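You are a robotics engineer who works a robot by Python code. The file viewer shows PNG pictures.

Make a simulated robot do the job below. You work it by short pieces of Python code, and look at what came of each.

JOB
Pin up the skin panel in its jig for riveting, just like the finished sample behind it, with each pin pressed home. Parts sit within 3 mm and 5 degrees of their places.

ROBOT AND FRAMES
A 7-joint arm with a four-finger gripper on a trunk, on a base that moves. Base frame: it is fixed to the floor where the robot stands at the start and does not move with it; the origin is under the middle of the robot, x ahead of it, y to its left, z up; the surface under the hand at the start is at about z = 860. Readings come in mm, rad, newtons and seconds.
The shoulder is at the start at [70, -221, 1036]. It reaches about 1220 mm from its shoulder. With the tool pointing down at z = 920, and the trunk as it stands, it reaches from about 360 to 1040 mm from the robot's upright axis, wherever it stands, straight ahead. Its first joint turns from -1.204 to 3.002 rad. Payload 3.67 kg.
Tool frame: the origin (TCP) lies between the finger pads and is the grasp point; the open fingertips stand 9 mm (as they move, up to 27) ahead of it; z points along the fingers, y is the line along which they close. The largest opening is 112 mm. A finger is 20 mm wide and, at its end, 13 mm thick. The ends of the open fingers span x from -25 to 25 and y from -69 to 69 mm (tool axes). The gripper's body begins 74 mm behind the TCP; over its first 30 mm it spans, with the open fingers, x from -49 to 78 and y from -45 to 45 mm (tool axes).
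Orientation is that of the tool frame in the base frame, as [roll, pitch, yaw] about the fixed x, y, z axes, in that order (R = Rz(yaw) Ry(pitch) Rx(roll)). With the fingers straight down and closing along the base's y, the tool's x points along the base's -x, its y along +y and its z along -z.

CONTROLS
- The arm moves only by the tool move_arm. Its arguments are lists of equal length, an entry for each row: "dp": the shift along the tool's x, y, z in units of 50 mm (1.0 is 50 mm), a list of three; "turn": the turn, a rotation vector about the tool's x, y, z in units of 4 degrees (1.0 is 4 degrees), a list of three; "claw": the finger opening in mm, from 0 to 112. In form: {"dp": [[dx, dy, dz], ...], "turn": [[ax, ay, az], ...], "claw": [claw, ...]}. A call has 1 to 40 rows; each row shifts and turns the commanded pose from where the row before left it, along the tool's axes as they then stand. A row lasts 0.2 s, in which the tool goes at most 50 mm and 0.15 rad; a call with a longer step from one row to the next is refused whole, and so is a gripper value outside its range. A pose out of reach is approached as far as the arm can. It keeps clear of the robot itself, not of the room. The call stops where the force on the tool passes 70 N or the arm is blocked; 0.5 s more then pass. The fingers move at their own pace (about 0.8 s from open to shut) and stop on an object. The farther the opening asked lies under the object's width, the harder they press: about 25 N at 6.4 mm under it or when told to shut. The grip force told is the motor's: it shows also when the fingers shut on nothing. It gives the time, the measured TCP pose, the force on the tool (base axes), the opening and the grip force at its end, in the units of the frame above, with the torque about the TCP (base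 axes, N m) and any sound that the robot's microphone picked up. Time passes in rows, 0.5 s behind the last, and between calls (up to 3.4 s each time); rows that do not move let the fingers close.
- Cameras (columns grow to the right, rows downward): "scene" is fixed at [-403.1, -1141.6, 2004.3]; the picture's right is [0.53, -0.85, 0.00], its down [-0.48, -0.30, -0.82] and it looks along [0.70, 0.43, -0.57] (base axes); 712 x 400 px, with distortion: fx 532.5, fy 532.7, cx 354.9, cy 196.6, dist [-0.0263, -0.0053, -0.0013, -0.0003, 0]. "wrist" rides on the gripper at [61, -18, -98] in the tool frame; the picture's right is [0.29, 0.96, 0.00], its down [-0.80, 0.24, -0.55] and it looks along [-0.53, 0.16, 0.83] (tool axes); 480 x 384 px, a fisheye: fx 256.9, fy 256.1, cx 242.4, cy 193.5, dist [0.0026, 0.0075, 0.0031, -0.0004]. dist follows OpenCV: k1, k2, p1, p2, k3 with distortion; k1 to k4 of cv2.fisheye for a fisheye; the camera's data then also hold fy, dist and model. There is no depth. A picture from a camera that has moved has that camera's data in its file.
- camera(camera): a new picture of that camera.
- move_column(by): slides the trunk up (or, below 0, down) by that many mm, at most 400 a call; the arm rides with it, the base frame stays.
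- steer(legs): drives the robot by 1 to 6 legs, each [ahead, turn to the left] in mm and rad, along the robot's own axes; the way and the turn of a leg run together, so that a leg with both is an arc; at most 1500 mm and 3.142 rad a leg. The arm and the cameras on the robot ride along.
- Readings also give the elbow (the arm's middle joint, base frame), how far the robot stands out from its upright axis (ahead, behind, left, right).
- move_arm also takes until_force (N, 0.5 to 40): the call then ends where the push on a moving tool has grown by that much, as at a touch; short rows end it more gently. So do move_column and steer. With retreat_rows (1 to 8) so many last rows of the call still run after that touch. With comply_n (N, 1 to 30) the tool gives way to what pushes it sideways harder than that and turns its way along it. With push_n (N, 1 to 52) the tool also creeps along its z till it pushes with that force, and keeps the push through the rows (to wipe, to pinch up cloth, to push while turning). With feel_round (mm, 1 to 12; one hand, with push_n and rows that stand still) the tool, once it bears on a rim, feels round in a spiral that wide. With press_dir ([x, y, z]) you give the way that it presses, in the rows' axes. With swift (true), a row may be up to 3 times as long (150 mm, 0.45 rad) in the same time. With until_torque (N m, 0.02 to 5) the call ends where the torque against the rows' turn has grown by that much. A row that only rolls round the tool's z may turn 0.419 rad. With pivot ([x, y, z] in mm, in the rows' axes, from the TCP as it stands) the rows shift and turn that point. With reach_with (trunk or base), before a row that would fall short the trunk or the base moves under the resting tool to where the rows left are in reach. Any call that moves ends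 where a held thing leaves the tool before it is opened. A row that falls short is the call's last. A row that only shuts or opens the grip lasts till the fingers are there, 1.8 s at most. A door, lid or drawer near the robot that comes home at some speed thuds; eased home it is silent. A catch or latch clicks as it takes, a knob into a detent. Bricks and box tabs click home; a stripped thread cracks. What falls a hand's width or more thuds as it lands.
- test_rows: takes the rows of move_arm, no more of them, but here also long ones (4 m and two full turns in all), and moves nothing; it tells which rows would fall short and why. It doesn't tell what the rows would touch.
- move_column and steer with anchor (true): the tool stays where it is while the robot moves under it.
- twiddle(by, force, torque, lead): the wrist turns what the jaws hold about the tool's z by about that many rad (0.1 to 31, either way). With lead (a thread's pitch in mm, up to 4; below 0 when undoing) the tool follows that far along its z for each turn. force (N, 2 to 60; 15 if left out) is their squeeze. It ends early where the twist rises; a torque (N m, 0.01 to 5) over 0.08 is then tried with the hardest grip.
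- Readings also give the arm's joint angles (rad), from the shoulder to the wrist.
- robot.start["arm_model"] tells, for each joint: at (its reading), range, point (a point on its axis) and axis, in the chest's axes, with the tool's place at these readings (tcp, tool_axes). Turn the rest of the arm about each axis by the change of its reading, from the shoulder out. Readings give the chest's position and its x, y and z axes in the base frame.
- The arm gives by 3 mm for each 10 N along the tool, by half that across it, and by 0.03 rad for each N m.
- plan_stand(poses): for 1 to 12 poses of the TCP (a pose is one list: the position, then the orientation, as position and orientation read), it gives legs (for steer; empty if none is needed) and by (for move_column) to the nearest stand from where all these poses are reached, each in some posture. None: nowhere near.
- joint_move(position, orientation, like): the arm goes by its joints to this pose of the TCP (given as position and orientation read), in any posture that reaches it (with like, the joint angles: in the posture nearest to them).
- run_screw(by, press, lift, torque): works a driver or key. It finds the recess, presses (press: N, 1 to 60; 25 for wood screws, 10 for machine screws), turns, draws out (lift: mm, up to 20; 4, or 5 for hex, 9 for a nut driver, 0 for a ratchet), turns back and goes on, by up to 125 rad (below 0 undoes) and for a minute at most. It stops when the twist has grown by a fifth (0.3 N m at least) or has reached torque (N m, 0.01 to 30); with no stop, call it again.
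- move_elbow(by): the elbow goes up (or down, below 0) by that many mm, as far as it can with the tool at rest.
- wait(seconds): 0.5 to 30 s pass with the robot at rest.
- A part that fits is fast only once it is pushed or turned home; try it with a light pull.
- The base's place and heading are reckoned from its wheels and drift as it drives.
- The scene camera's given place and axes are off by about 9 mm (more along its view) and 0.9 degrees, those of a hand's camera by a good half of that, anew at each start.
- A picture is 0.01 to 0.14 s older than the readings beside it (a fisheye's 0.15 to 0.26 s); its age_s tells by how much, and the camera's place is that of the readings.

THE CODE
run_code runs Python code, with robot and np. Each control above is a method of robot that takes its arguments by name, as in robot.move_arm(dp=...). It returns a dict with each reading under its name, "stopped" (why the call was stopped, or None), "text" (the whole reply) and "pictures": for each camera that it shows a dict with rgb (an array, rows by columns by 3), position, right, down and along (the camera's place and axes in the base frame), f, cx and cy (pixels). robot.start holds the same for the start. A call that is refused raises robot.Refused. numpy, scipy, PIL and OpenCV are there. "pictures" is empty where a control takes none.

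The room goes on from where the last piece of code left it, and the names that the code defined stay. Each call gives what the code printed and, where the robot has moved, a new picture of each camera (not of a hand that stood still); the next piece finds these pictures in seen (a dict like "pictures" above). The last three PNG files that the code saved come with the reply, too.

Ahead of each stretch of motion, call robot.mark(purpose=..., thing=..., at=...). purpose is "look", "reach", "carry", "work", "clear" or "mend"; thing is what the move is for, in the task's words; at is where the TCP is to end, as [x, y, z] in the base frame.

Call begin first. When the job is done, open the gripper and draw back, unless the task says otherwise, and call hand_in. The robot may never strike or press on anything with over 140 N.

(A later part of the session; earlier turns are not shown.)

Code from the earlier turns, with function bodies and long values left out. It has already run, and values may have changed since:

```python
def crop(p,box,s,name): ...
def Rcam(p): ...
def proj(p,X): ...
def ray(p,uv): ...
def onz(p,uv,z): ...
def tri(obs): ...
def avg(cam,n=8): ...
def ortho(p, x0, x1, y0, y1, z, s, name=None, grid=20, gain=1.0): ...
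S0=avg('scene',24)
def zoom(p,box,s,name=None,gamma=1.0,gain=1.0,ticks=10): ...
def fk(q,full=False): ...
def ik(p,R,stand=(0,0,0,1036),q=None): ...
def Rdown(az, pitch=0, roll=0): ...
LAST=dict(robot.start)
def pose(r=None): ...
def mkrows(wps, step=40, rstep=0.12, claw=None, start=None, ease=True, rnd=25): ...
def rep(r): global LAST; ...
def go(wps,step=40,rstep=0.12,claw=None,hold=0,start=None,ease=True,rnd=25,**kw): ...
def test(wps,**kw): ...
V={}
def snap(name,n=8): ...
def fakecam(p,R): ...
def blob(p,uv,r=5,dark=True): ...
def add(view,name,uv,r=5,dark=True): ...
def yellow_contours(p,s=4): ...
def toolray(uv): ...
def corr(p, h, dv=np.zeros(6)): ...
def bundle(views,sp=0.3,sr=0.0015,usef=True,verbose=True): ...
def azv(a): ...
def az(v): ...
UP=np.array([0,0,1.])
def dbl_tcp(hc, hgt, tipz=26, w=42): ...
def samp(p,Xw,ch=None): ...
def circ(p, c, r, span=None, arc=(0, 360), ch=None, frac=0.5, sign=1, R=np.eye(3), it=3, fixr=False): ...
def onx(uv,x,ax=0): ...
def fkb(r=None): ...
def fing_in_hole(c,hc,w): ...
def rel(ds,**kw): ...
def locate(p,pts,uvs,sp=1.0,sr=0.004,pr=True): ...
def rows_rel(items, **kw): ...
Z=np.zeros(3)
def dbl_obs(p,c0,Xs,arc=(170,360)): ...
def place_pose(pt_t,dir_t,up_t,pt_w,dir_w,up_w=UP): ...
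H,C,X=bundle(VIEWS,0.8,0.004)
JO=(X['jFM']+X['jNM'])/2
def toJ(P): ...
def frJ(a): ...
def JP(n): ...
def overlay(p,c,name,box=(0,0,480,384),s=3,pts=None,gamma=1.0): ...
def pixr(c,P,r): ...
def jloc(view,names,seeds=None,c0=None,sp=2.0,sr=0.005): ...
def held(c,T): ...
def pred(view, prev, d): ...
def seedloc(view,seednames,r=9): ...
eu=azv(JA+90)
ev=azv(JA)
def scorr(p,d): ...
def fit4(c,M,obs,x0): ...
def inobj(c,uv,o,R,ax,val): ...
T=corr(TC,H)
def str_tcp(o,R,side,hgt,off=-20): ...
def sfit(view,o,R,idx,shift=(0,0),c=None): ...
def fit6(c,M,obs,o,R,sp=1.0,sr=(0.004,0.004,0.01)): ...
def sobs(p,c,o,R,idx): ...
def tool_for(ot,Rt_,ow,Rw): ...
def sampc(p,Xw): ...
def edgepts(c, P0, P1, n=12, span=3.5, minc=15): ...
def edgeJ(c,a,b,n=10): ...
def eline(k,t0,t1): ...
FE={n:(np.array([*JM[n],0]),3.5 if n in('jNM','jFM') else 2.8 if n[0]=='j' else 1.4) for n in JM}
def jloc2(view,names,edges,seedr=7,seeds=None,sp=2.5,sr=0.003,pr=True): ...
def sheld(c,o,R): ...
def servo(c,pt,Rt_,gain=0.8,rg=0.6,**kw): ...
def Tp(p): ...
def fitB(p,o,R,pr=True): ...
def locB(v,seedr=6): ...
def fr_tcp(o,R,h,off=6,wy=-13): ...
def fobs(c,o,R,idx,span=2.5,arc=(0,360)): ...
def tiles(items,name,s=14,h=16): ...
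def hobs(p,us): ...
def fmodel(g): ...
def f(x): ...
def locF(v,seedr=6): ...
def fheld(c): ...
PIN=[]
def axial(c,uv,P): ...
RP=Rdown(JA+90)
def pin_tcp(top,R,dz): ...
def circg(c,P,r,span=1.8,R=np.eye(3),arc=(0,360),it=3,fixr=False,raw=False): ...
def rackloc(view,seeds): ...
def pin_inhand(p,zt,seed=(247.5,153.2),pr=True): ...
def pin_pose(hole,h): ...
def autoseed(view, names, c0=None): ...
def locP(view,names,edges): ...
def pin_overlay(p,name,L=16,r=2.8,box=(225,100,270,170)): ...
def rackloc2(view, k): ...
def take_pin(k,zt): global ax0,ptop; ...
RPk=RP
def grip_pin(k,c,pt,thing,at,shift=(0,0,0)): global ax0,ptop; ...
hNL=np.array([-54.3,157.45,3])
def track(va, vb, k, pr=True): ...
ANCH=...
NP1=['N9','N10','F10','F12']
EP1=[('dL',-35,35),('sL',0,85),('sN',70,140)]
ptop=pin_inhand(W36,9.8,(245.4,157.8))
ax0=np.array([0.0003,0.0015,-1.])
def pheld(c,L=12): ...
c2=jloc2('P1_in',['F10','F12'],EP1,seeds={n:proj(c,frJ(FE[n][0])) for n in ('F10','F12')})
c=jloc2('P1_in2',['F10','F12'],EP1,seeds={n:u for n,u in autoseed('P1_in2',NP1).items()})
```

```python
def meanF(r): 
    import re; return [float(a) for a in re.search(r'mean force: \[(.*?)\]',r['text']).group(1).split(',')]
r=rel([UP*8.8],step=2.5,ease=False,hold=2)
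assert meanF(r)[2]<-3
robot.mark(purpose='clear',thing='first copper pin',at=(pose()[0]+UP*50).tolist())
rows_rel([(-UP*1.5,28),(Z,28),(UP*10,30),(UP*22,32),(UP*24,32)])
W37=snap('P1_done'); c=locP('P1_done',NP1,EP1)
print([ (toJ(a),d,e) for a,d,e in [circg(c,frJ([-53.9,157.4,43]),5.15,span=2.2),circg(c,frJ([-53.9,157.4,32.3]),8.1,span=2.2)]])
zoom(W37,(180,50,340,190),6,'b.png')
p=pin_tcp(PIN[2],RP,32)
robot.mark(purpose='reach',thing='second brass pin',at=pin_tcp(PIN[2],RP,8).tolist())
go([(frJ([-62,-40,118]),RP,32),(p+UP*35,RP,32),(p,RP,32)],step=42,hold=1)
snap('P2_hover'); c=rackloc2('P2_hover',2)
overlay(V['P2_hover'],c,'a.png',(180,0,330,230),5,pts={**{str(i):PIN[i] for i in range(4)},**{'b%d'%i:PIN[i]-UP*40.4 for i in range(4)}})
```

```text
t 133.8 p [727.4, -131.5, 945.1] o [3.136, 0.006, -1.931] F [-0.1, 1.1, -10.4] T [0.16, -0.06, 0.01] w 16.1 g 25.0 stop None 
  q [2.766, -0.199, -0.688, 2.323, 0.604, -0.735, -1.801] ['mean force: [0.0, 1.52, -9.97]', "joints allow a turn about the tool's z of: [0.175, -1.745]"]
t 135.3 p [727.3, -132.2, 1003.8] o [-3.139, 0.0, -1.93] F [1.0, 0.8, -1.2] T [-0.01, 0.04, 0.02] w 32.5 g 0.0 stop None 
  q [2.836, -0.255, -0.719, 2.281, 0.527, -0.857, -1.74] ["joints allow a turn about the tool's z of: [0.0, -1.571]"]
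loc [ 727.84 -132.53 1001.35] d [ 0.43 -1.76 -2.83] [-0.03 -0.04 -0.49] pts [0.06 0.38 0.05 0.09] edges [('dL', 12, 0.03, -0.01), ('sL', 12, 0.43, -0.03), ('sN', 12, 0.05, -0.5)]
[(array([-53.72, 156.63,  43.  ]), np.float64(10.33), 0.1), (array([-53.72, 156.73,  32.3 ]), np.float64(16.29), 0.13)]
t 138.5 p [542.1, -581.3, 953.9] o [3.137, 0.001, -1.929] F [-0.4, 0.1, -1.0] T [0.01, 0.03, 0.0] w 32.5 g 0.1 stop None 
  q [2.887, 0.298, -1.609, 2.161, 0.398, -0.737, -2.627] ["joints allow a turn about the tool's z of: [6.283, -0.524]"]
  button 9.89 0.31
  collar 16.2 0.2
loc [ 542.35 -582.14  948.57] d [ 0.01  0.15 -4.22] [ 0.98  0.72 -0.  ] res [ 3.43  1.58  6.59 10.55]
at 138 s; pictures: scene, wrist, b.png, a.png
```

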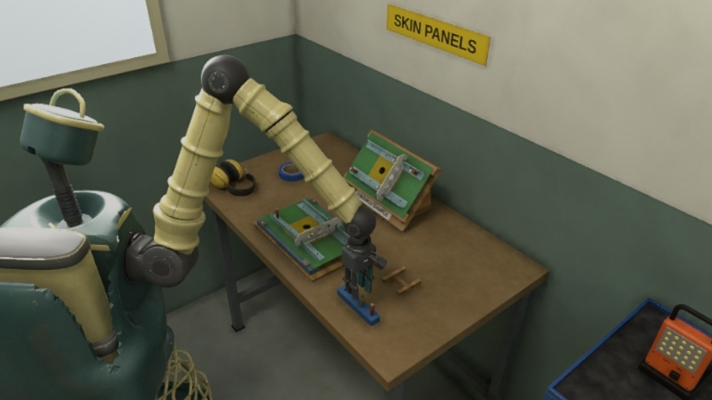

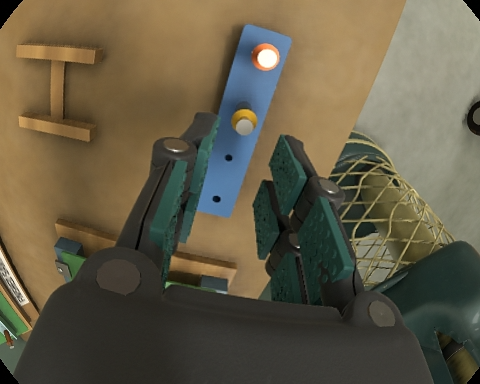

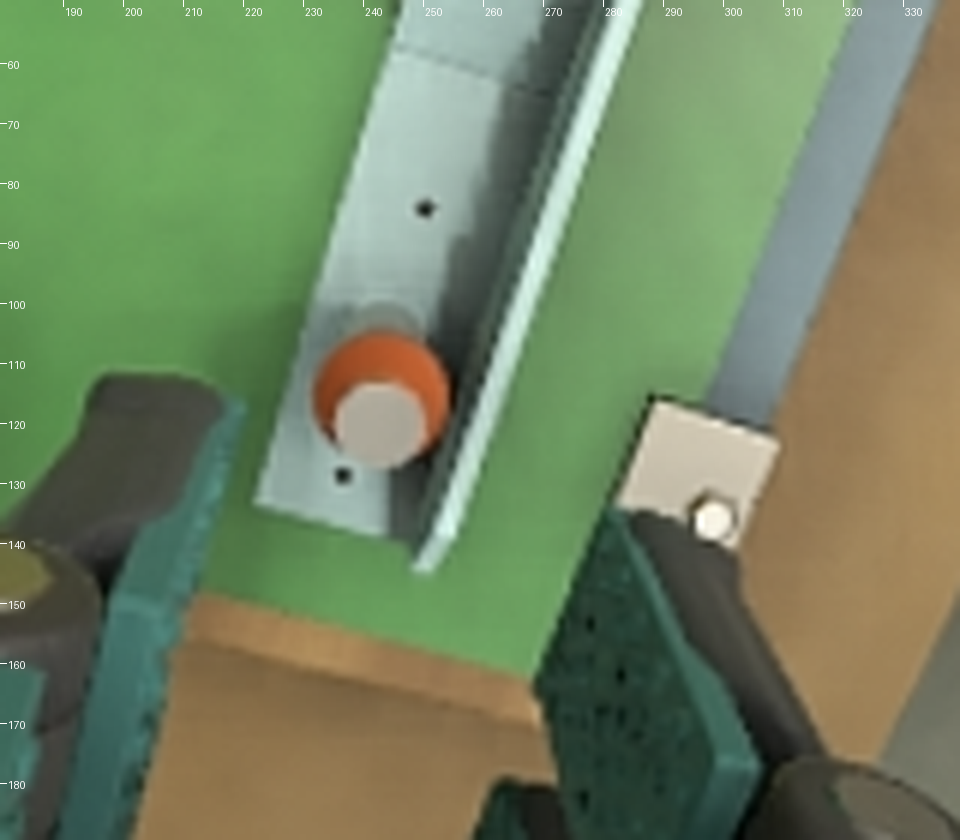

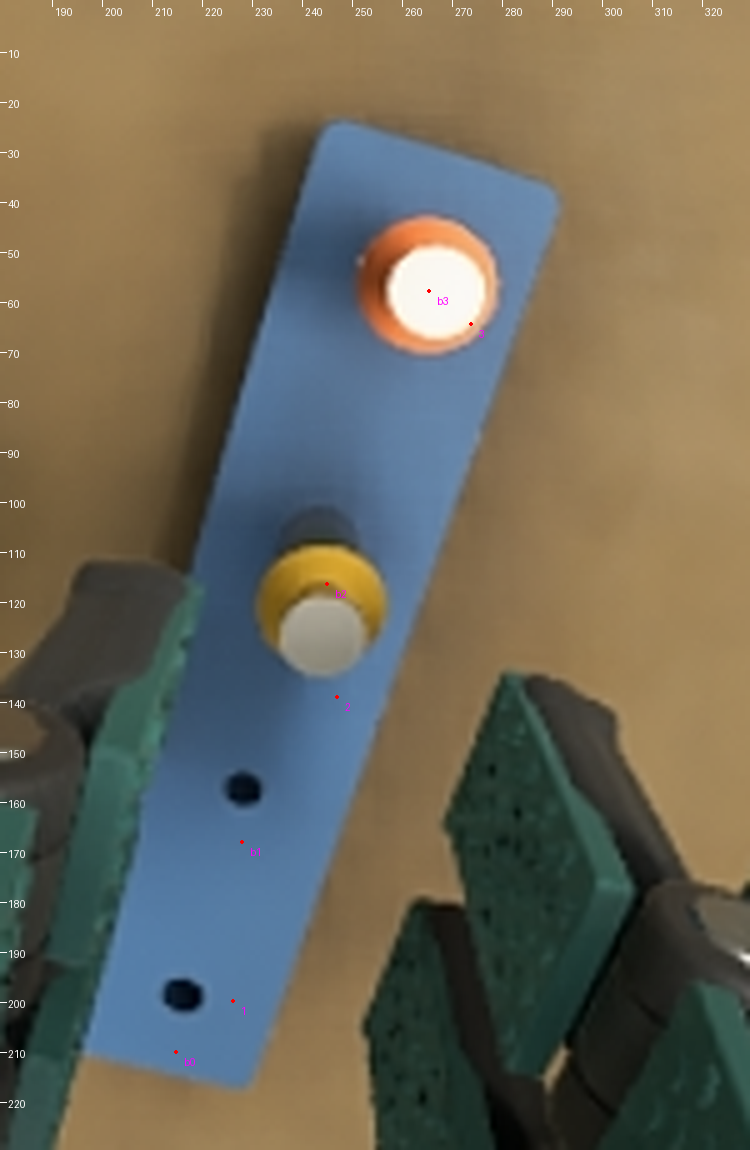

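```python
def rackloc2(view,k,c0=None):
    p=V[view]; c=c0 or corr(p,H); a=np.arange(-5,5.1,0.5); an=np.linspace(0,2*np.pi,24,endpoint=False); D=np.stack([np.cos(an),np.sin(an),0*an],-1)
    G=np.array([[x,y,z] for x in a for y in a for z in np.arange(-12,8.1,2)])
    ring=lambda P,r:np.minimum(np.linalg.norm(sampc(c,P+G[:,None]+D*(r-.6))-sampc(c,P+G[:,None]+D*(r+.6)),axis=2),60).mean(1)
    sc=ring(PIN[k],5.1)+ring(PIN[k]-UP*10.7,8.1)
    if k<3: sc+=ring(PIN[k+1]-UP*10.7,8.1)
    hs=list(range(max(0,k-2),k)) if p['width']>24 else []
    for j in hs: sc+=ring(PIN[j]-UP*40.4,3.3)
    g=G[sc.argmax()]; pts=[];uv=[]
    cc,d,e=circg(c,PIN[k]+g,5.1,1.2); pts.append(PIN[k]);uv.append(proj(c,cc)); print('  button',d,e,g)
    if k<3:
        cc,d,e=circg(c,PIN[k+1]+g-UP*10.7,8.1,1.2,fixr=True); pts.append(PIN[k+1]-UP*10.7);uv.append(proj(c,cc))
    for j in hs:
        P=PIN[j]-UP*40.4; pts.append(P); uv.append(blob(p,proj(c,P+g),7))
    c=locate(p,pts,uv,4,0.003); C[view]=c; return c
c=rackloc2('P2_hover',2)
S3=avg('scene',12); print(blob(S3,(371.5,304.2),4,False)-blob(S0,(371.5,304.2),4,False))
overlay(V['P2_hover'],c,'a.png',pts={**{str(i):PIN[i] for i in range(4)},**{'b%d'%i:PIN[i]-UP*40.4 for i in range(4)},**{'a%d'%i:a for i,a in enumerate(ANCH)}})
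```

```text
button 10.14 0.06 [  1.5  -2.  -12. ]
loc [ 540.73 -579.91  963.82] d [-1.62  2.38 11.03] [ 0.22 -0.17 -0.47] res [0.47 0.39 0.31 0.29]
[-0.03  0.23]
at 138 s; pictures: a.png
```

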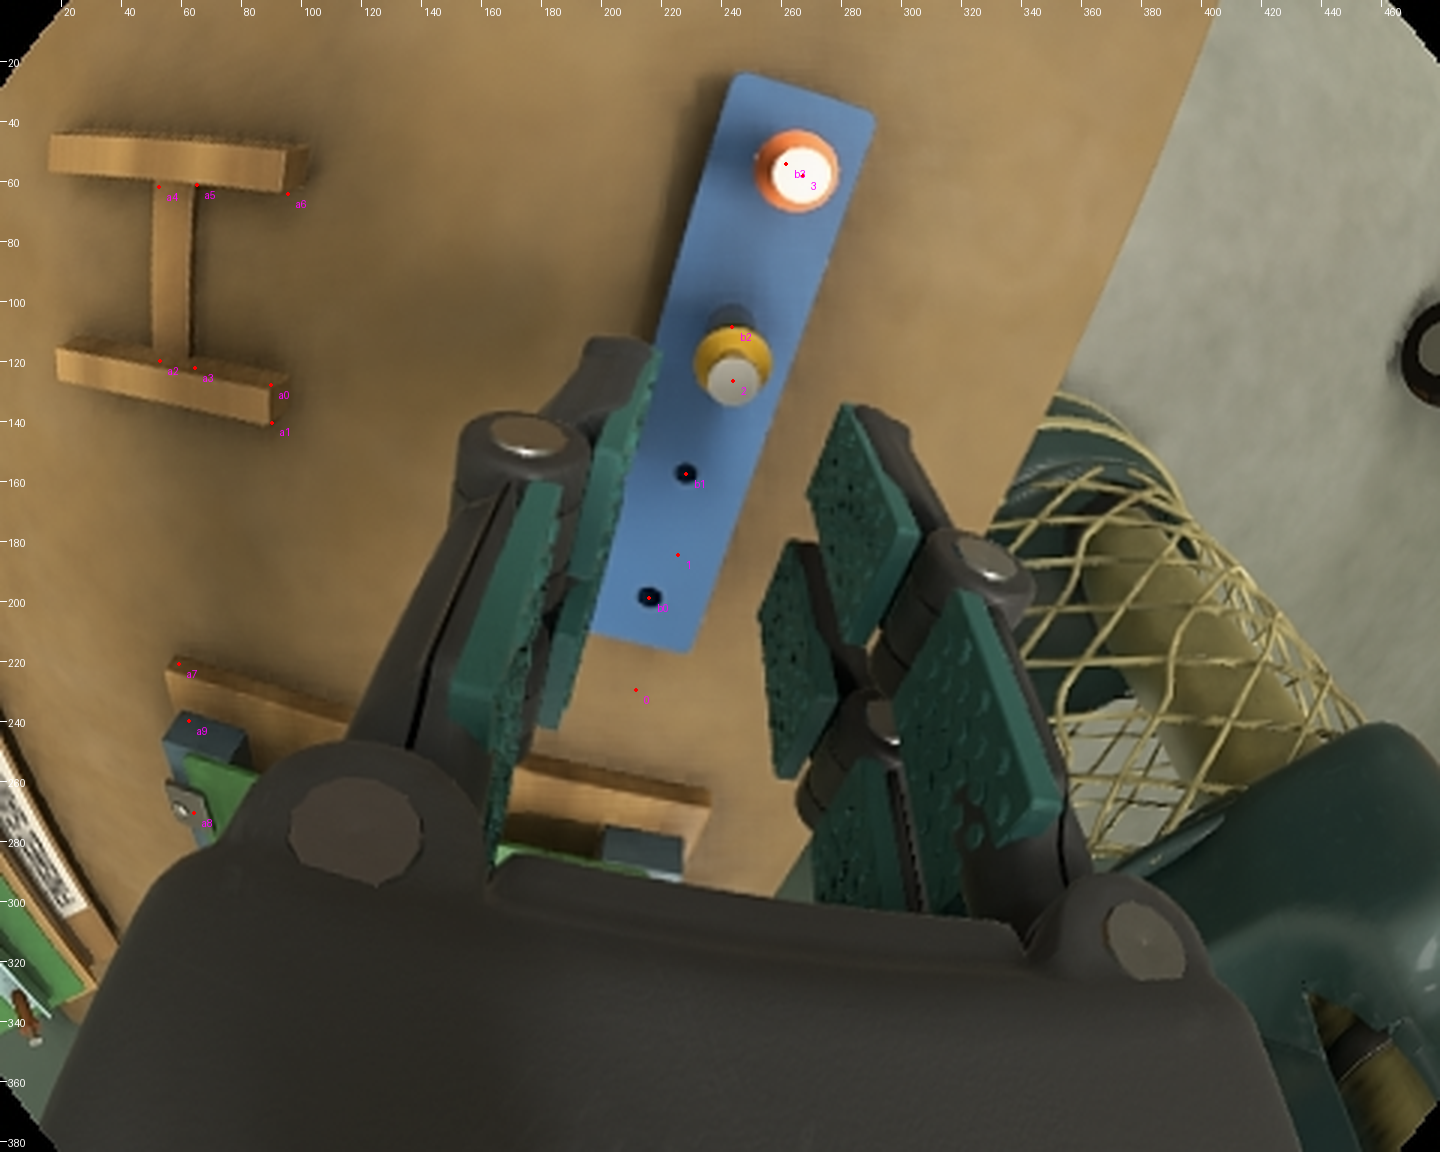

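```python
rep(robot.wait(seconds=0.5))
snap('P2_hover'); c=rackloc2('P2_hover',2)
```

```text
t 139.0 p [541.7, -581.0, 954.3] o [3.139, -0.001, -1.929] F [0.6, -0.3, 0.7] T [-0.02, 0.02, -0.03] w 32.5 g 0.1 stop None 
  q [2.885, 0.297, -1.609, 2.162, 0.398, -0.735, -2.627] ['mean force: [-0.27, 0.01, -0.16]']
  button 10.18 0.09 [ 0.5 -1.5 -4. ]
loc [ 540.9  -579.97  955.54] d [-0.44  1.76  3.2 ] [ 0.11 -0.11 -0.44] res [0.34 0.39 0.19 0.26]
at 139 s; pictures: scene, wrist
```

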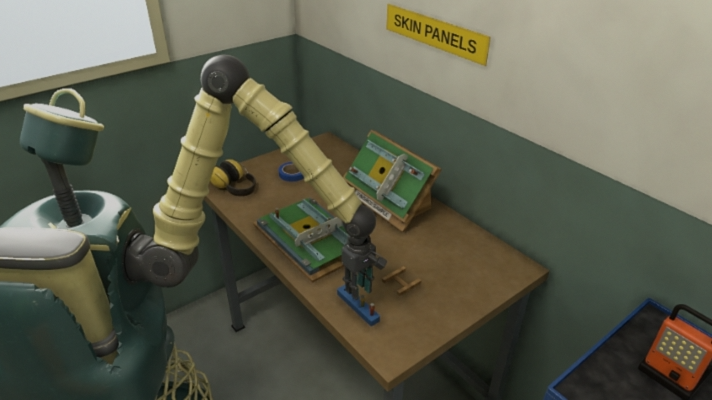

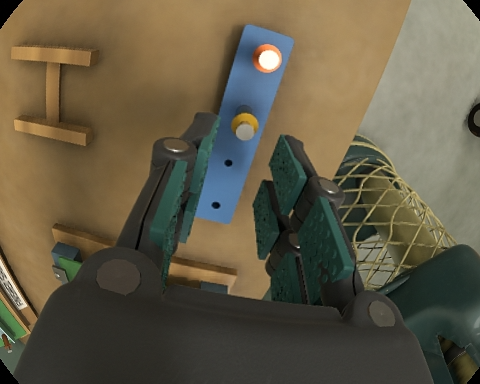

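```python
PX=16.5
def take_pin(k,zt):
    c=C['P%d_hover'%k]
    p=pin_tcp(PIN[k],RPk,zt)
    go([(p+UP*14,RPk,30),(p,RPk,26)],step=8,rnd=3,start=(c['tcpc'],c['Rtc']),hold=2)
    snap('P%d_low'%k); c=rackloc2('P%d_low'%k,k)
    pt=c['Rtc'].T@(PIN[k]-c['tcpc']); print('pin in tool',pt,(c['Rtc'].T@UP).round(4).tolist()); return c,pt
c,pt=take_pin(2,8.0)
```

```text
t 140.5 p [541.6, -584.1, 927.7] o [3.137, 0.001, -1.929] F [-0.4, -0.7, 1.3] T [-0.02, 0.03, 0.01] w 25.3 g 0.0 stop None 
  q [2.889, 0.339, -1.595, 2.171, 0.412, -0.684, -2.637] ['mean force: [-0.04, -0.78, 0.0]', "joints allow a turn about the tool's z of: [6.283, -0.349]"]
  button 10.36 0.05 [ 0.  -1.5 -4. ]
loc [ 541.3  -582.    929.76] d [0.13 1.69 3.22] [ 0.16 -0.1  -0.58] res [0.5  0.53 0.09 0.4 ]
pin in tool [15.81 -0.08  8.01] [-0.0026, 0.0034, -1.0]
at 141 s; pictures: scene, wrist
```

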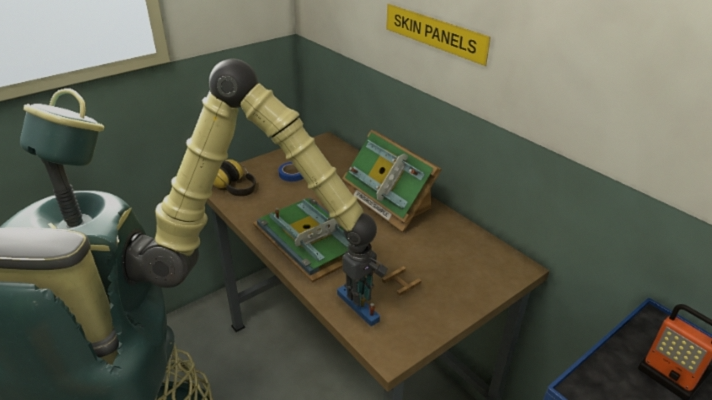

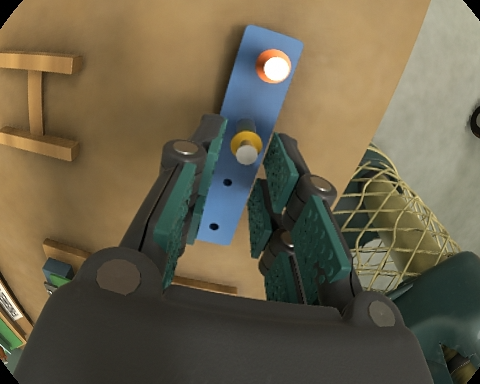

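```python
def grip_pin(k,c,pt,thing,at):
    global ptop,ax0
    rows_rel([(c['Rtc']@np.array([0,(pt[1]-0.4)*0.7,0]),22),(Z,0),(Z,0)])
    vb='P%d_grip'%k; snap(vb)
    P,ub=track('P%d_low'%k,vb,3)
    cg=locate(V[vb],P,ub,3,0.004)
    pt=cg['Rtc'].T@(PIN[k]-cg['tcpc']); ax0=cg['Rtc'].T@UP; print(pt,ax0.round(4).tolist())
    assert 14<LAST['width']<17.5 and LAST['grip_force']>15
    robot.mark(purpose='carry',thing=thing,at=list(map(float,at)))
    rel([UP*30],step=4.5,until_force=12); assert LAST['stopped'] is None
    sd=proj(T,pt); pin_inhand(V[vb],pt[2],sd); ptop=pin_inhand(snap('P%d_lift'%k),pt[2],sd)
grip_pin(2,c,pt,'second brass pin',frJ([-53.7,16,57]))
hNM=np.array([-53.8,0,9])
p,R=pin_pose(hNM,25)
wp=[(frJ([-66,-220,118]),R),(np.r_[p[:2]-55*eu[:2],1032],R),(np.r_[p[:2],1032],R),(p,R)]
test(wp,step=30)
go(wp,step=28,rnd=10,hold=3)
W38=snap('P2_over')
overlay(W38,corr(W38,H),'a.png',pts={n:frJ(FE[n][0]) for n in FE if n[0] in 'FNd'}); pin_overlay(W38,'b.png',L=17,r=3)
```

```text
t 141.5 p [541.9, -583.9, 929.2] o [3.137, -0.001, -1.929] F [0.4, -0.3, 2.2] T [-0.06, 0.01, 0.0] w 15.4 g 24.4 stop None 
  q [2.889, 0.337, -1.595, 2.169, 0.412, -0.686, -2.635] ['mean force: [-0.17, 0.22, 2.14]', "joints allow a turn about the tool's z of: [6.283, -0.349]"]
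loc [ 541.72 -582.51  929.65] d [-0.18  1.52  0.59] [ 0.19 -0.04 -0.39] res [0.1  0.18 0.03 0.13 0.09 0.05 0.16 0.11]
[15.48  0.52  7.91] [-0.0031, 0.005, -1.0]
t 143.5 p [542.1, -583.0, 958.4] o [3.137, 0.001, -1.929] F [-0.7, 0.3, -0.3] T [-0.01, 0.03, 0.01] w 15.4 g 24.4 stop None 
  q [2.88, 0.295, -1.613, 2.152, 0.4, -0.75, -2.628] ["joints allow a turn about the tool's z of: [6.283, -0.349]"]
  pin top [15.64  0.49  7.91] 10.23 0.06 collar [15.66  0.43 18.61] 0.05
  pin top [15.69  0.53  7.91] 10.2 0.06 collar [15.63  0.43 18.61] 0.1
15 every row is in reach
t 147.3 p [674.5, -278.2, 976.0] o [3.137, 0.001, -1.929] F [0.3, -0.4, -1.2] T [0.01, 0.02, -0.04] w 15.4 g 25.1 stop None 
  q [2.637, -0.204, -1.14, 2.358, 0.723, -0.885, -2.3] ['mean force: [0.21, -0.16, -0.55]', "joints allow a turn about the tool's z of: [0.524, -1.222]"]
at 147 s; pictures: scene, wrist, a.png, b.png
```

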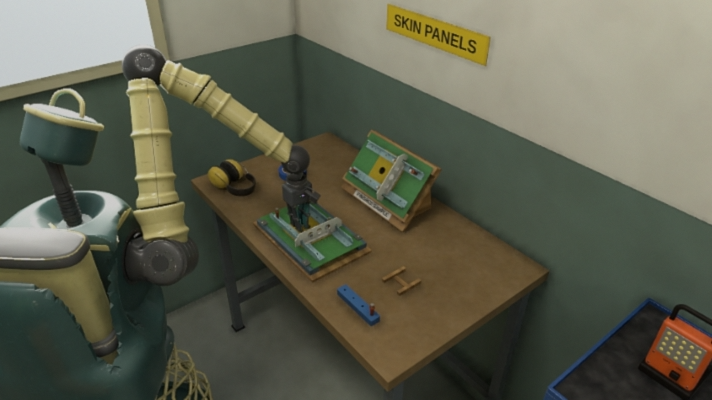

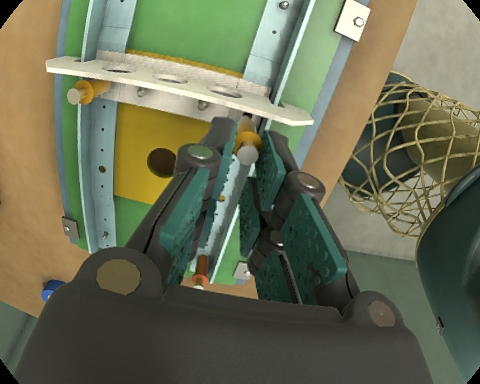

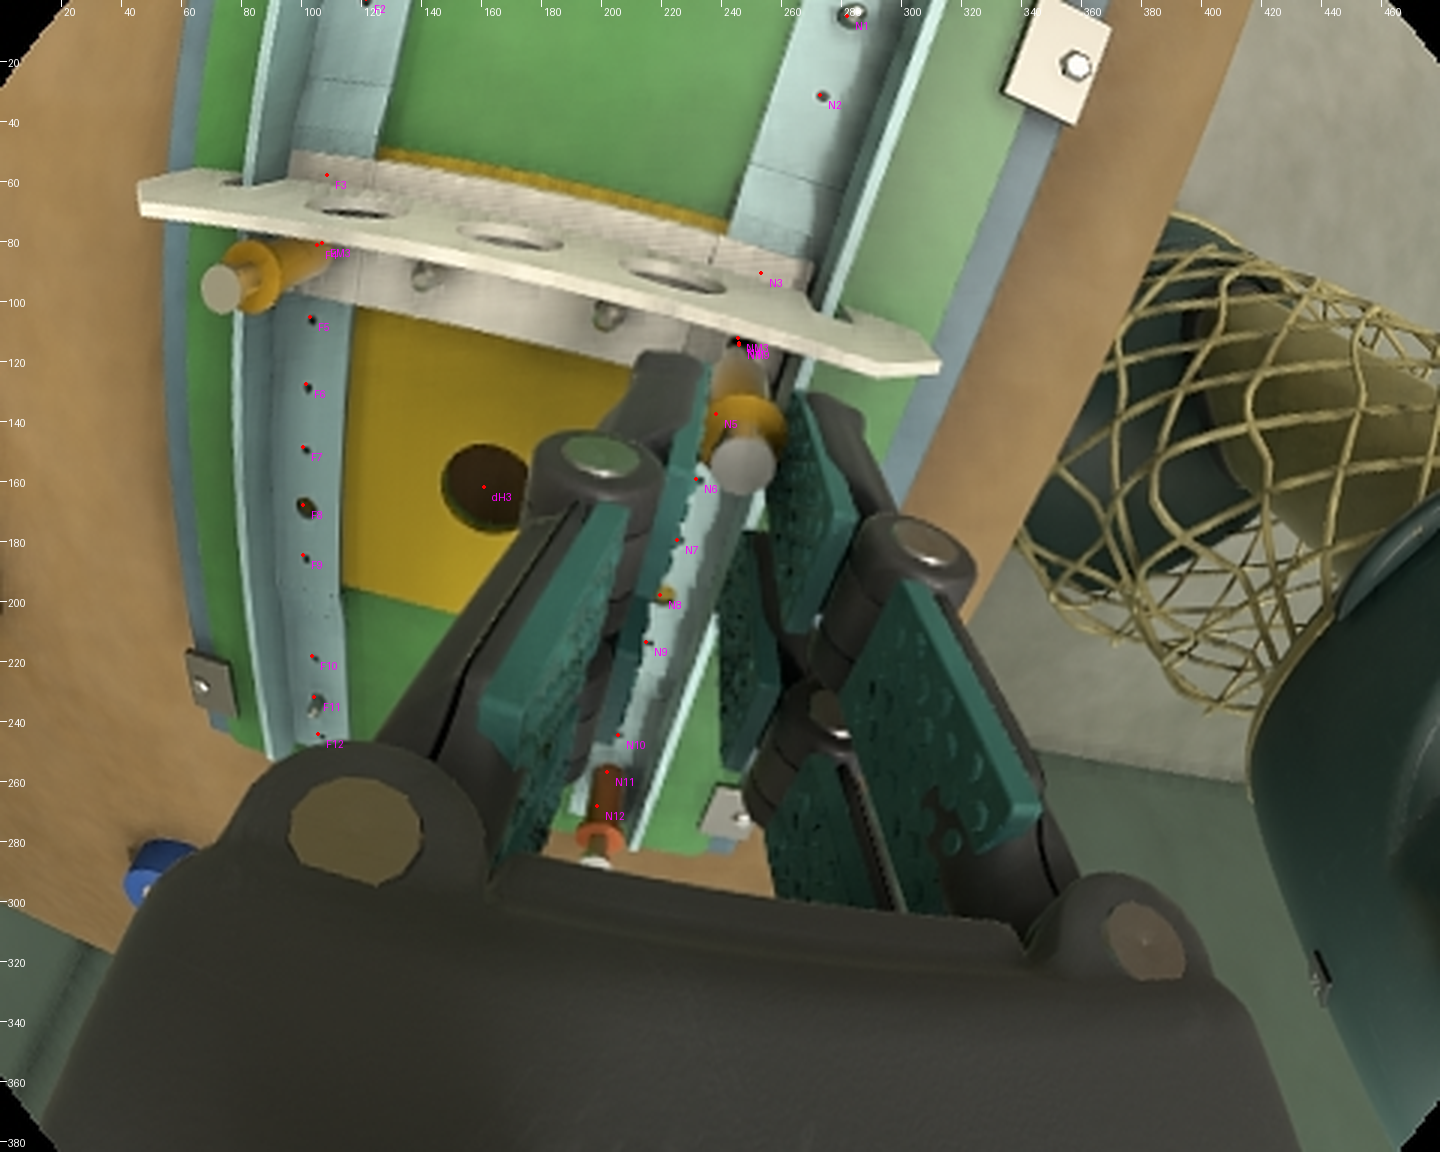

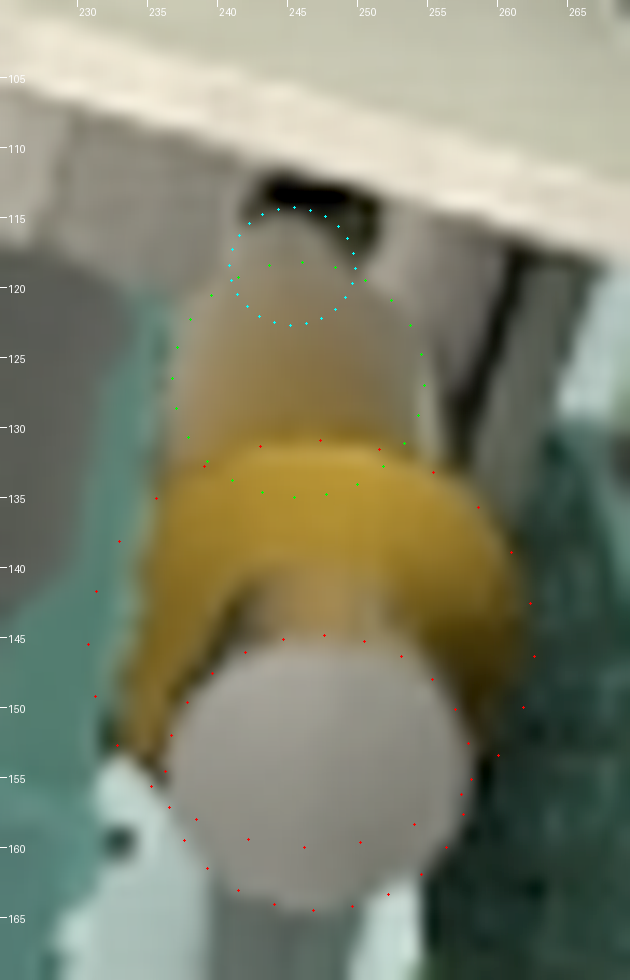

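```python
ax0=np.array([0.001,0.005,-1.])
NP2=['N2','F5','F6','F7','F9','F10']; EP2=[('sN',-48,5),('dL',8,36)]
c=locP('P2_over',NP2,EP2); print(pheld(c,18))
servo(c,*pin_pose(hNM,19),gain=0.8,rg=0.4,step=2.2,until_force=3,hold=2)
snap('P2_over2'); c=locP('P2_over2',NP2,EP2); h=pheld(c,18); print(h)
e=hNM[:2]-h['tip'][:2]
if np.hypot(*e)<0.8:
    robot.mark(purpose='work',thing='second brass pin',at=pin_pose(hNM,0)[0].tolist())
    rel([(ev*e[0]+eu*e[1])*0.6-UP*1,-UP*19],step=2,rnd=0.2,ease=False,until_force=5)
    snap('P2_in'); c=locP('P2_in',NP2,EP2); pin_inhand(V['P2_in'],ptop[2],proj(T,ptop)); print(pheld(c,18)); pin_overlay(V['P2_in'],'a.png')
```

```text
loc [ 675.86 -278.01  974.9 ] d [ 0.99 -0.57 -0.56] [ 0.09  0.   -0.31] pts [0.09 0.06 0.16 0.09 0.17 0.11] edges [('sN', 12, 0.25, 0.12), ('dL', 12, 0.03, -0.21)]
{'shoulder': array([-52.6 ,   0.79,  32.89]), 'tip': array([-52.61,   0.82,  14.89])}
t 148.5 p [674.0, -278.6, 970.3] o [3.137, 0.001, -1.929] F [-1.3, 0.8, -0.5] T [0.01, 0.0, 0.0] w 15.4 g 24.9 stop None 
  q [2.635, -0.195, -1.133, 2.363, 0.728, -0.871, -2.304] ['mean force: [0.23, -0.1, -0.43]', "joints allow a turn about the tool's z of: [5.934, -1.222]"]
loc [ 675.57 -278.78  969.66] d [ 1.44 -0.43 -0.9 ] [ 0.09 -0.03 -0.2 ] pts [0.12 0.07 0.12 0.15 0.08 0.14] edges [('sN', 12, 0.73, 0.07), ('dL', 12, 0.04, -0.18)]
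{'shoulder': array([-52.63,  -0.03,  27.65]), 'tip': array([-52.63,   0.01,   9.65])}
at 149 s; pictures: scene, wrist
```

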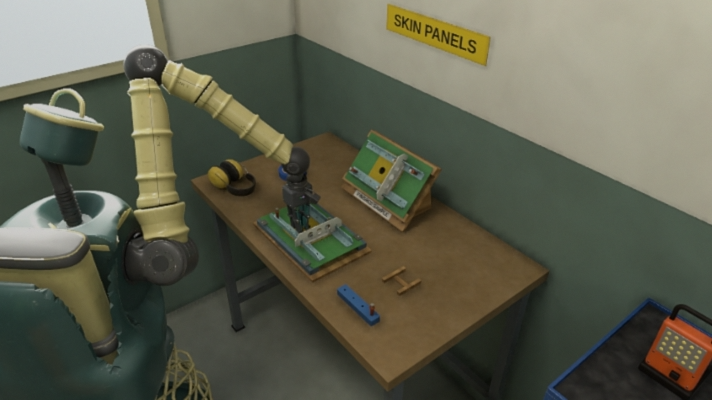

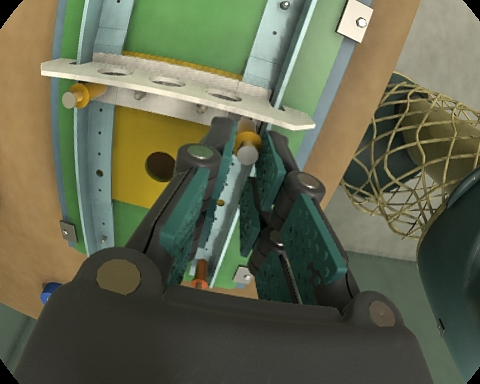

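```python
EP2=[('sN',-48,-25),('dL',8,36)]
robot.mark(purpose='work',thing='second brass pin',at=pin_pose(hNM,0)[0].tolist())
rel([-ev*0.9,-UP*19],step=2,rnd=0.2,ease=False,until_force=5)
snap('P2_in'); c=locP('P2_in',NP2,EP2); pin_inhand(V['P2_in'],ptop[2],proj(T,ptop)); print(pheld(c,18)); pin_overlay(V['P2_in'],'a.png')
```

```text
t 150.5 p [671.6, -278.2, 961.0] o [3.139, -0.001, -1.929] F [-0.6, -0.1, -0.5] T [0.03, 0.02, 0.01] w 15.4 g 24.9 stop stopped in row 7: the force on the tool changed by as much as was asked; the commanded pose now lies on the row's line, as far along as the tool got 
  q [2.637, -0.183, -1.119, 2.374, 0.738, -0.841, -2.311] ["joints allow a turn about the tool's z of: [5.934, -1.222]", "stopped in row 7: the force on the tool changed by as much as was asked; the commanded pose now lies on the row's line, as far along as the tool got"]
loc [ 674.09 -278.45  960.24] d [ 1.82 -1.72 -1.5 ] [ 0.13 -0.01 -0.35] pts [0.13 0.16 0.12 0.1  0.07 0.09] edges [('sN', 12, 0.08, 0.16), ('dL', 12, 0.06, -0.19)]
  pin top [15.83  0.37  7.91] 10.23 0.05 collar [15.67  0.47 18.61] 0.07
{'shoulder': array([-54.01,  -0.28,  18.24]), 'tip': array([-53.97,  -0.25,   0.24])}
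at 150 s; pictures: scene, wrist, a.png
```

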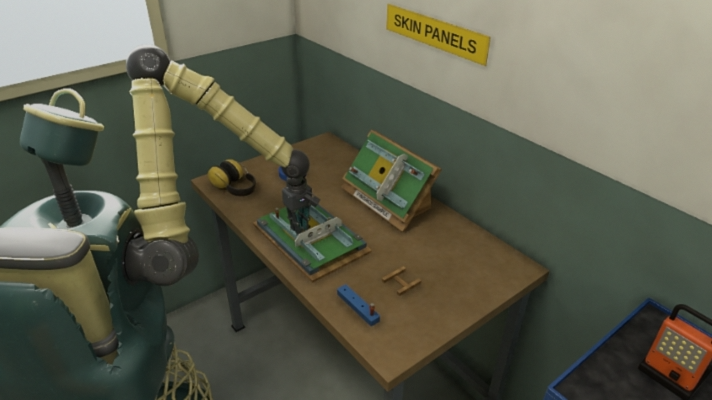

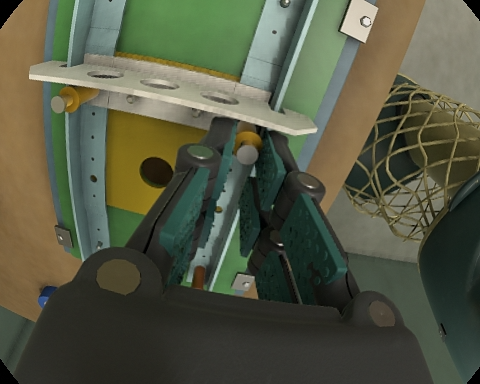

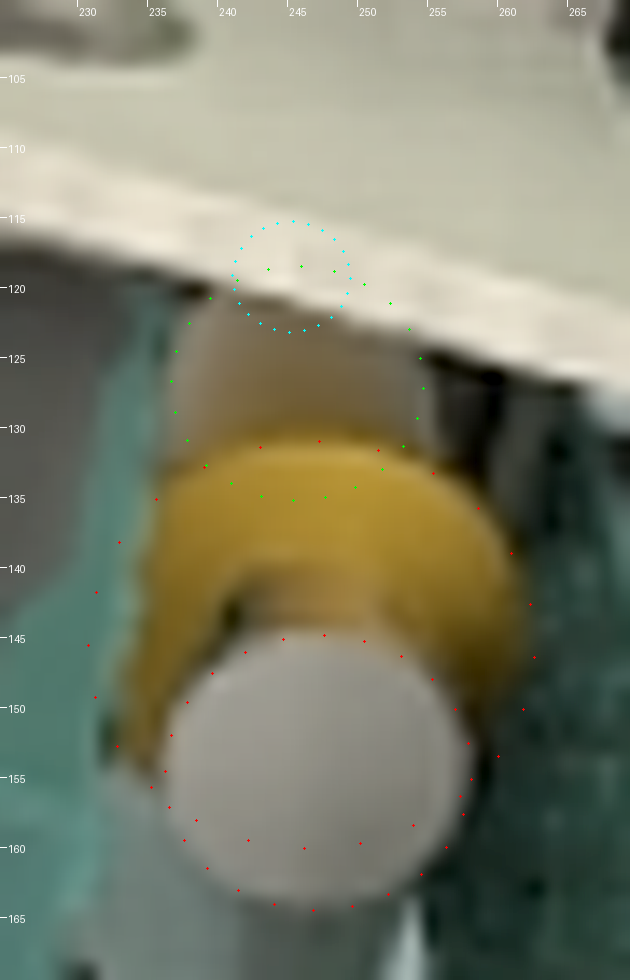

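```python
rel([eu*0.45+ev*0.1,-UP*10],step=1.5,rnd=0.2,ease=False,until_force=9)
snap('P2_in2'); c=locP('P2_in2',NP2,EP2); pin_inhand(V['P2_in2'],ptop[2],proj(T,ptop)); print(pheld(c,18)); pin_overlay(V['P2_in2'],'a.png')
```

```text
t 152.7 p [672.5, -275.2, 955.3] o [3.139, -0.009, -1.926] F [-1.1, -0.6, 0.9] T [0.02, 0.02, -0.03] w 15.4 g 24.4 stop stopped in row 7: the force on the tool changed by as much as was asked; the commanded pose now lies on the row's line, as far along as the tool got 
  q [2.634, -0.18, -1.107, 2.379, 0.744, -0.822, -2.309] ["joints allow a turn about the tool's z of: [5.934, -1.222]", "stopped in row 7: the force on the tool changed by as much as was asked; the commanded pose now lies on the row's line, as far along as the tool got"]
loc [ 674.5  -277.06  954.6 ] d [ 1.56  0.06 -0.43] [ 0.12  0.06 -0.36] pts [0.14 0.07 0.07 0.12 0.1  0.17] edges [('sN', 12, 0.09, 0.35), ('dL', 12, 0.03, -0.21)]
  pin top [15.53  0.42  7.91] 10.17 0.05 collar [15.62  0.4  18.61] 0.1
{'shoulder': array([-54.01,   0.78,  12.73]), 'tip': array([-53.94,   0.66,  -5.27])}
at 153 s; pictures: scene, wrist, a.png
```

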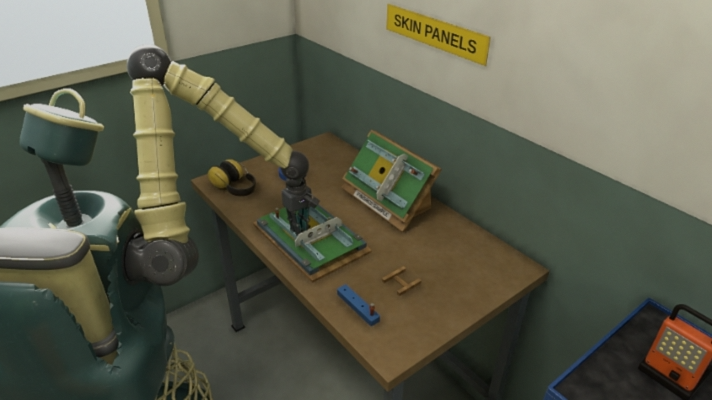

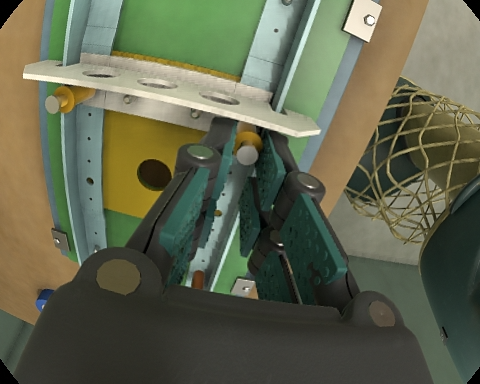

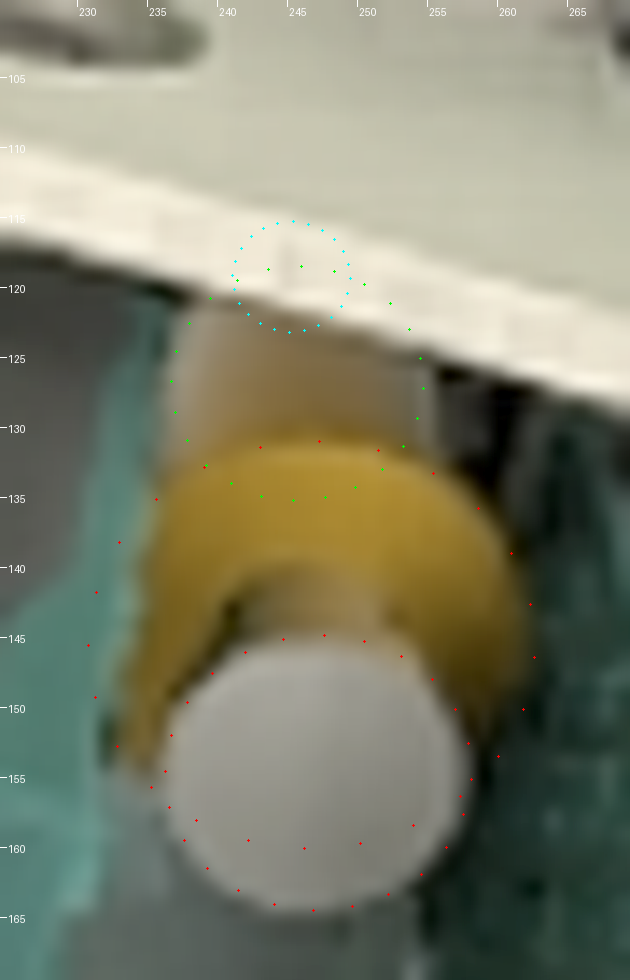

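```python
r=rel([-eu*0.4+ev*0.2-UP*11.5],step=1.5,ease=False,until_force=22,hold=1)
snap('P2_in3'); c=locP('P2_in3',NP2,EP2); pin_inhand(V['P2_in3'],ptop[2],proj(T,ptop)); print(pheld(c,18))
if 'snap' in r['text']:
    r=rel([UP*(r['force'][2]+6.5)*0.45],step=2.5,ease=False,hold=2)
    snap('P2_pull'); c=locP('P2_pull',NP2,EP2); print(pheld(c,18))
```

```text
t 154.6 p [673.3, -277.6, 949.0] o [-3.139, -0.01, -1.927] F [-0.5, 0.7, 16.8] T [-0.27, 0.12, -0.01] w 15.4 g 24.8 stop None 
  q [2.635, -0.166, -1.096, 2.384, 0.749, -0.801, -2.314] ["joints allow a turn about the tool's z of: [5.934, -1.222]", 'heard: snap']
loc [ 674.12 -278.23  949.43] d [ 1.9  -0.77 -1.37] [ 0.29  0.05 -0.27] pts [0.15 0.13 0.13 0.03 0.03 0.12] edges [('sN', 12, 0.08, 0.27), ('dL', 12, 0.07, -0.26)]
  pin top [15.77  0.29  7.91] 10.33 0.05 collar [15.63  0.37 18.61] 0.09
{'shoulder': array([-53.79,  -0.36,   7.52]), 'tip': array([-53.66,  -0.44, -10.48])}
t 156.1 p [672.5, -278.0, 951.3] o [3.138, 0.005, -1.93] F [-2.2, 1.6, -10.4] T [0.16, 0.01, -0.02] w 15.4 g 24.4 stop None 
  q [2.646, -0.161, -1.1, 2.379, 0.74, -0.813, -2.311] ['mean force: [-1.45, 0.78, -10.19]', "joints allow a turn about the tool's z of: [5.934, -1.222]"]
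loc [ 674.36 -278.76  950.02] d [ 1.26 -0.73 -2.88] [ 0.14  0.06 -0.4 ] pts [0.14 0.1  0.19 0.12 0.03 0.05] edges [('sN', 12, 0.12, 0.26), ('dL', 12, 0.06, -0.16)]
{'shoulder': array([-53.77,  -0.14,   7.92]), 'tip': array([-53.78,   0.01, -10.08])}
at 156 s; pictures: scene, wrist
```

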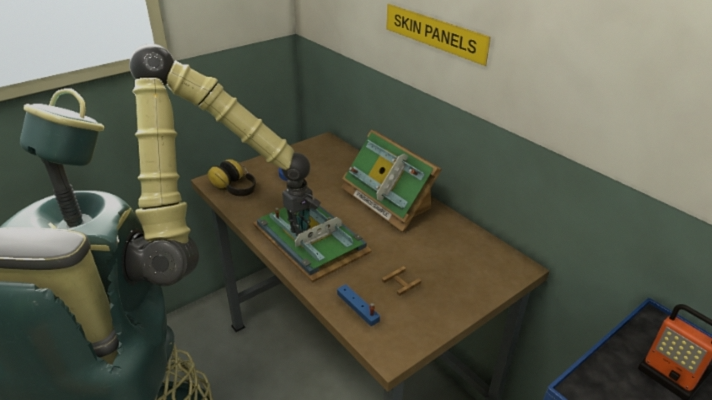

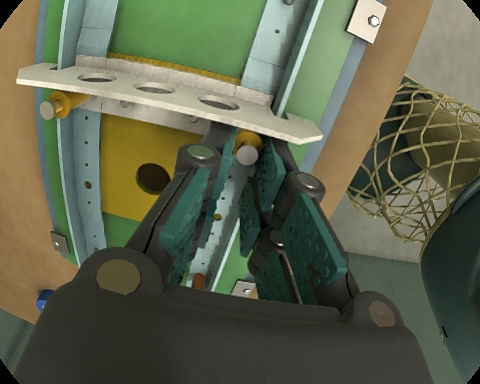

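```python
robot.mark(purpose='clear',thing='second brass pin',at=(pose()[0]+UP*50).tolist())
rows_rel([(-UP*2,28),(Z,28),(UP*10,30),(UP*20,32),(UP*22,32)])
PX=15.5
p=pin_tcp(PIN[3],RP,32)
wp=[(p+UP*40,RP,32),(p,RP,32)]; test(wp)
robot.mark(purpose='reach',thing='second copper pin',at=pin_tcp(PIN[3],RP,9).tolist())
go(wp,step=42,hold=3)
snap('P3_hover'); c=rackloc2('P3_hover',3)
overlay(V['P3_hover'],c,'a.png',(180,0,330,230),5,pts={**{str(i):PIN[i] for i in range(4)},**{'b%d'%i:PIN[i]-UP*40.4 for i in range(4)}})
```

```text
t 158.0 p [673.9, -276.5, 1003.6] o [3.14, -0.003, -1.929] F [0.0, -0.9, 0.7] T [0.03, 0.04, 0.04] w 32.6 g 0.0 stop None 
  q [2.663, -0.239, -1.162, 2.337, 0.672, -0.935, -2.264] ["joints allow a turn about the tool's z of: [0.0, -1.047]"]
12 every row is in reach
t 160.9 p [524.1, -621.8, 955.7] o [3.138, -0.003, -1.929] F [-0.3, 0.8, 0.1] T [-0.01, 0.0, 0.01] w 32.6 g 0.0 stop None 
  q [2.918, 0.346, -1.67, 2.101, 0.374, -0.752, -2.66] ['mean force: [0.16, 0.16, -0.65]', "joints allow a turn about the tool's z of: [6.283, -0.349]"]
  button 10.22 0.05 [ 2.  -1.5 -2. ]
loc [ 522.91 -619.53  958.12] d [-2.27  1.17  3.12] [-0.   -0.14 -0.25] res [0.27 0.32 0.33]
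at 161 s; pictures: scene, wrist, a.png
```

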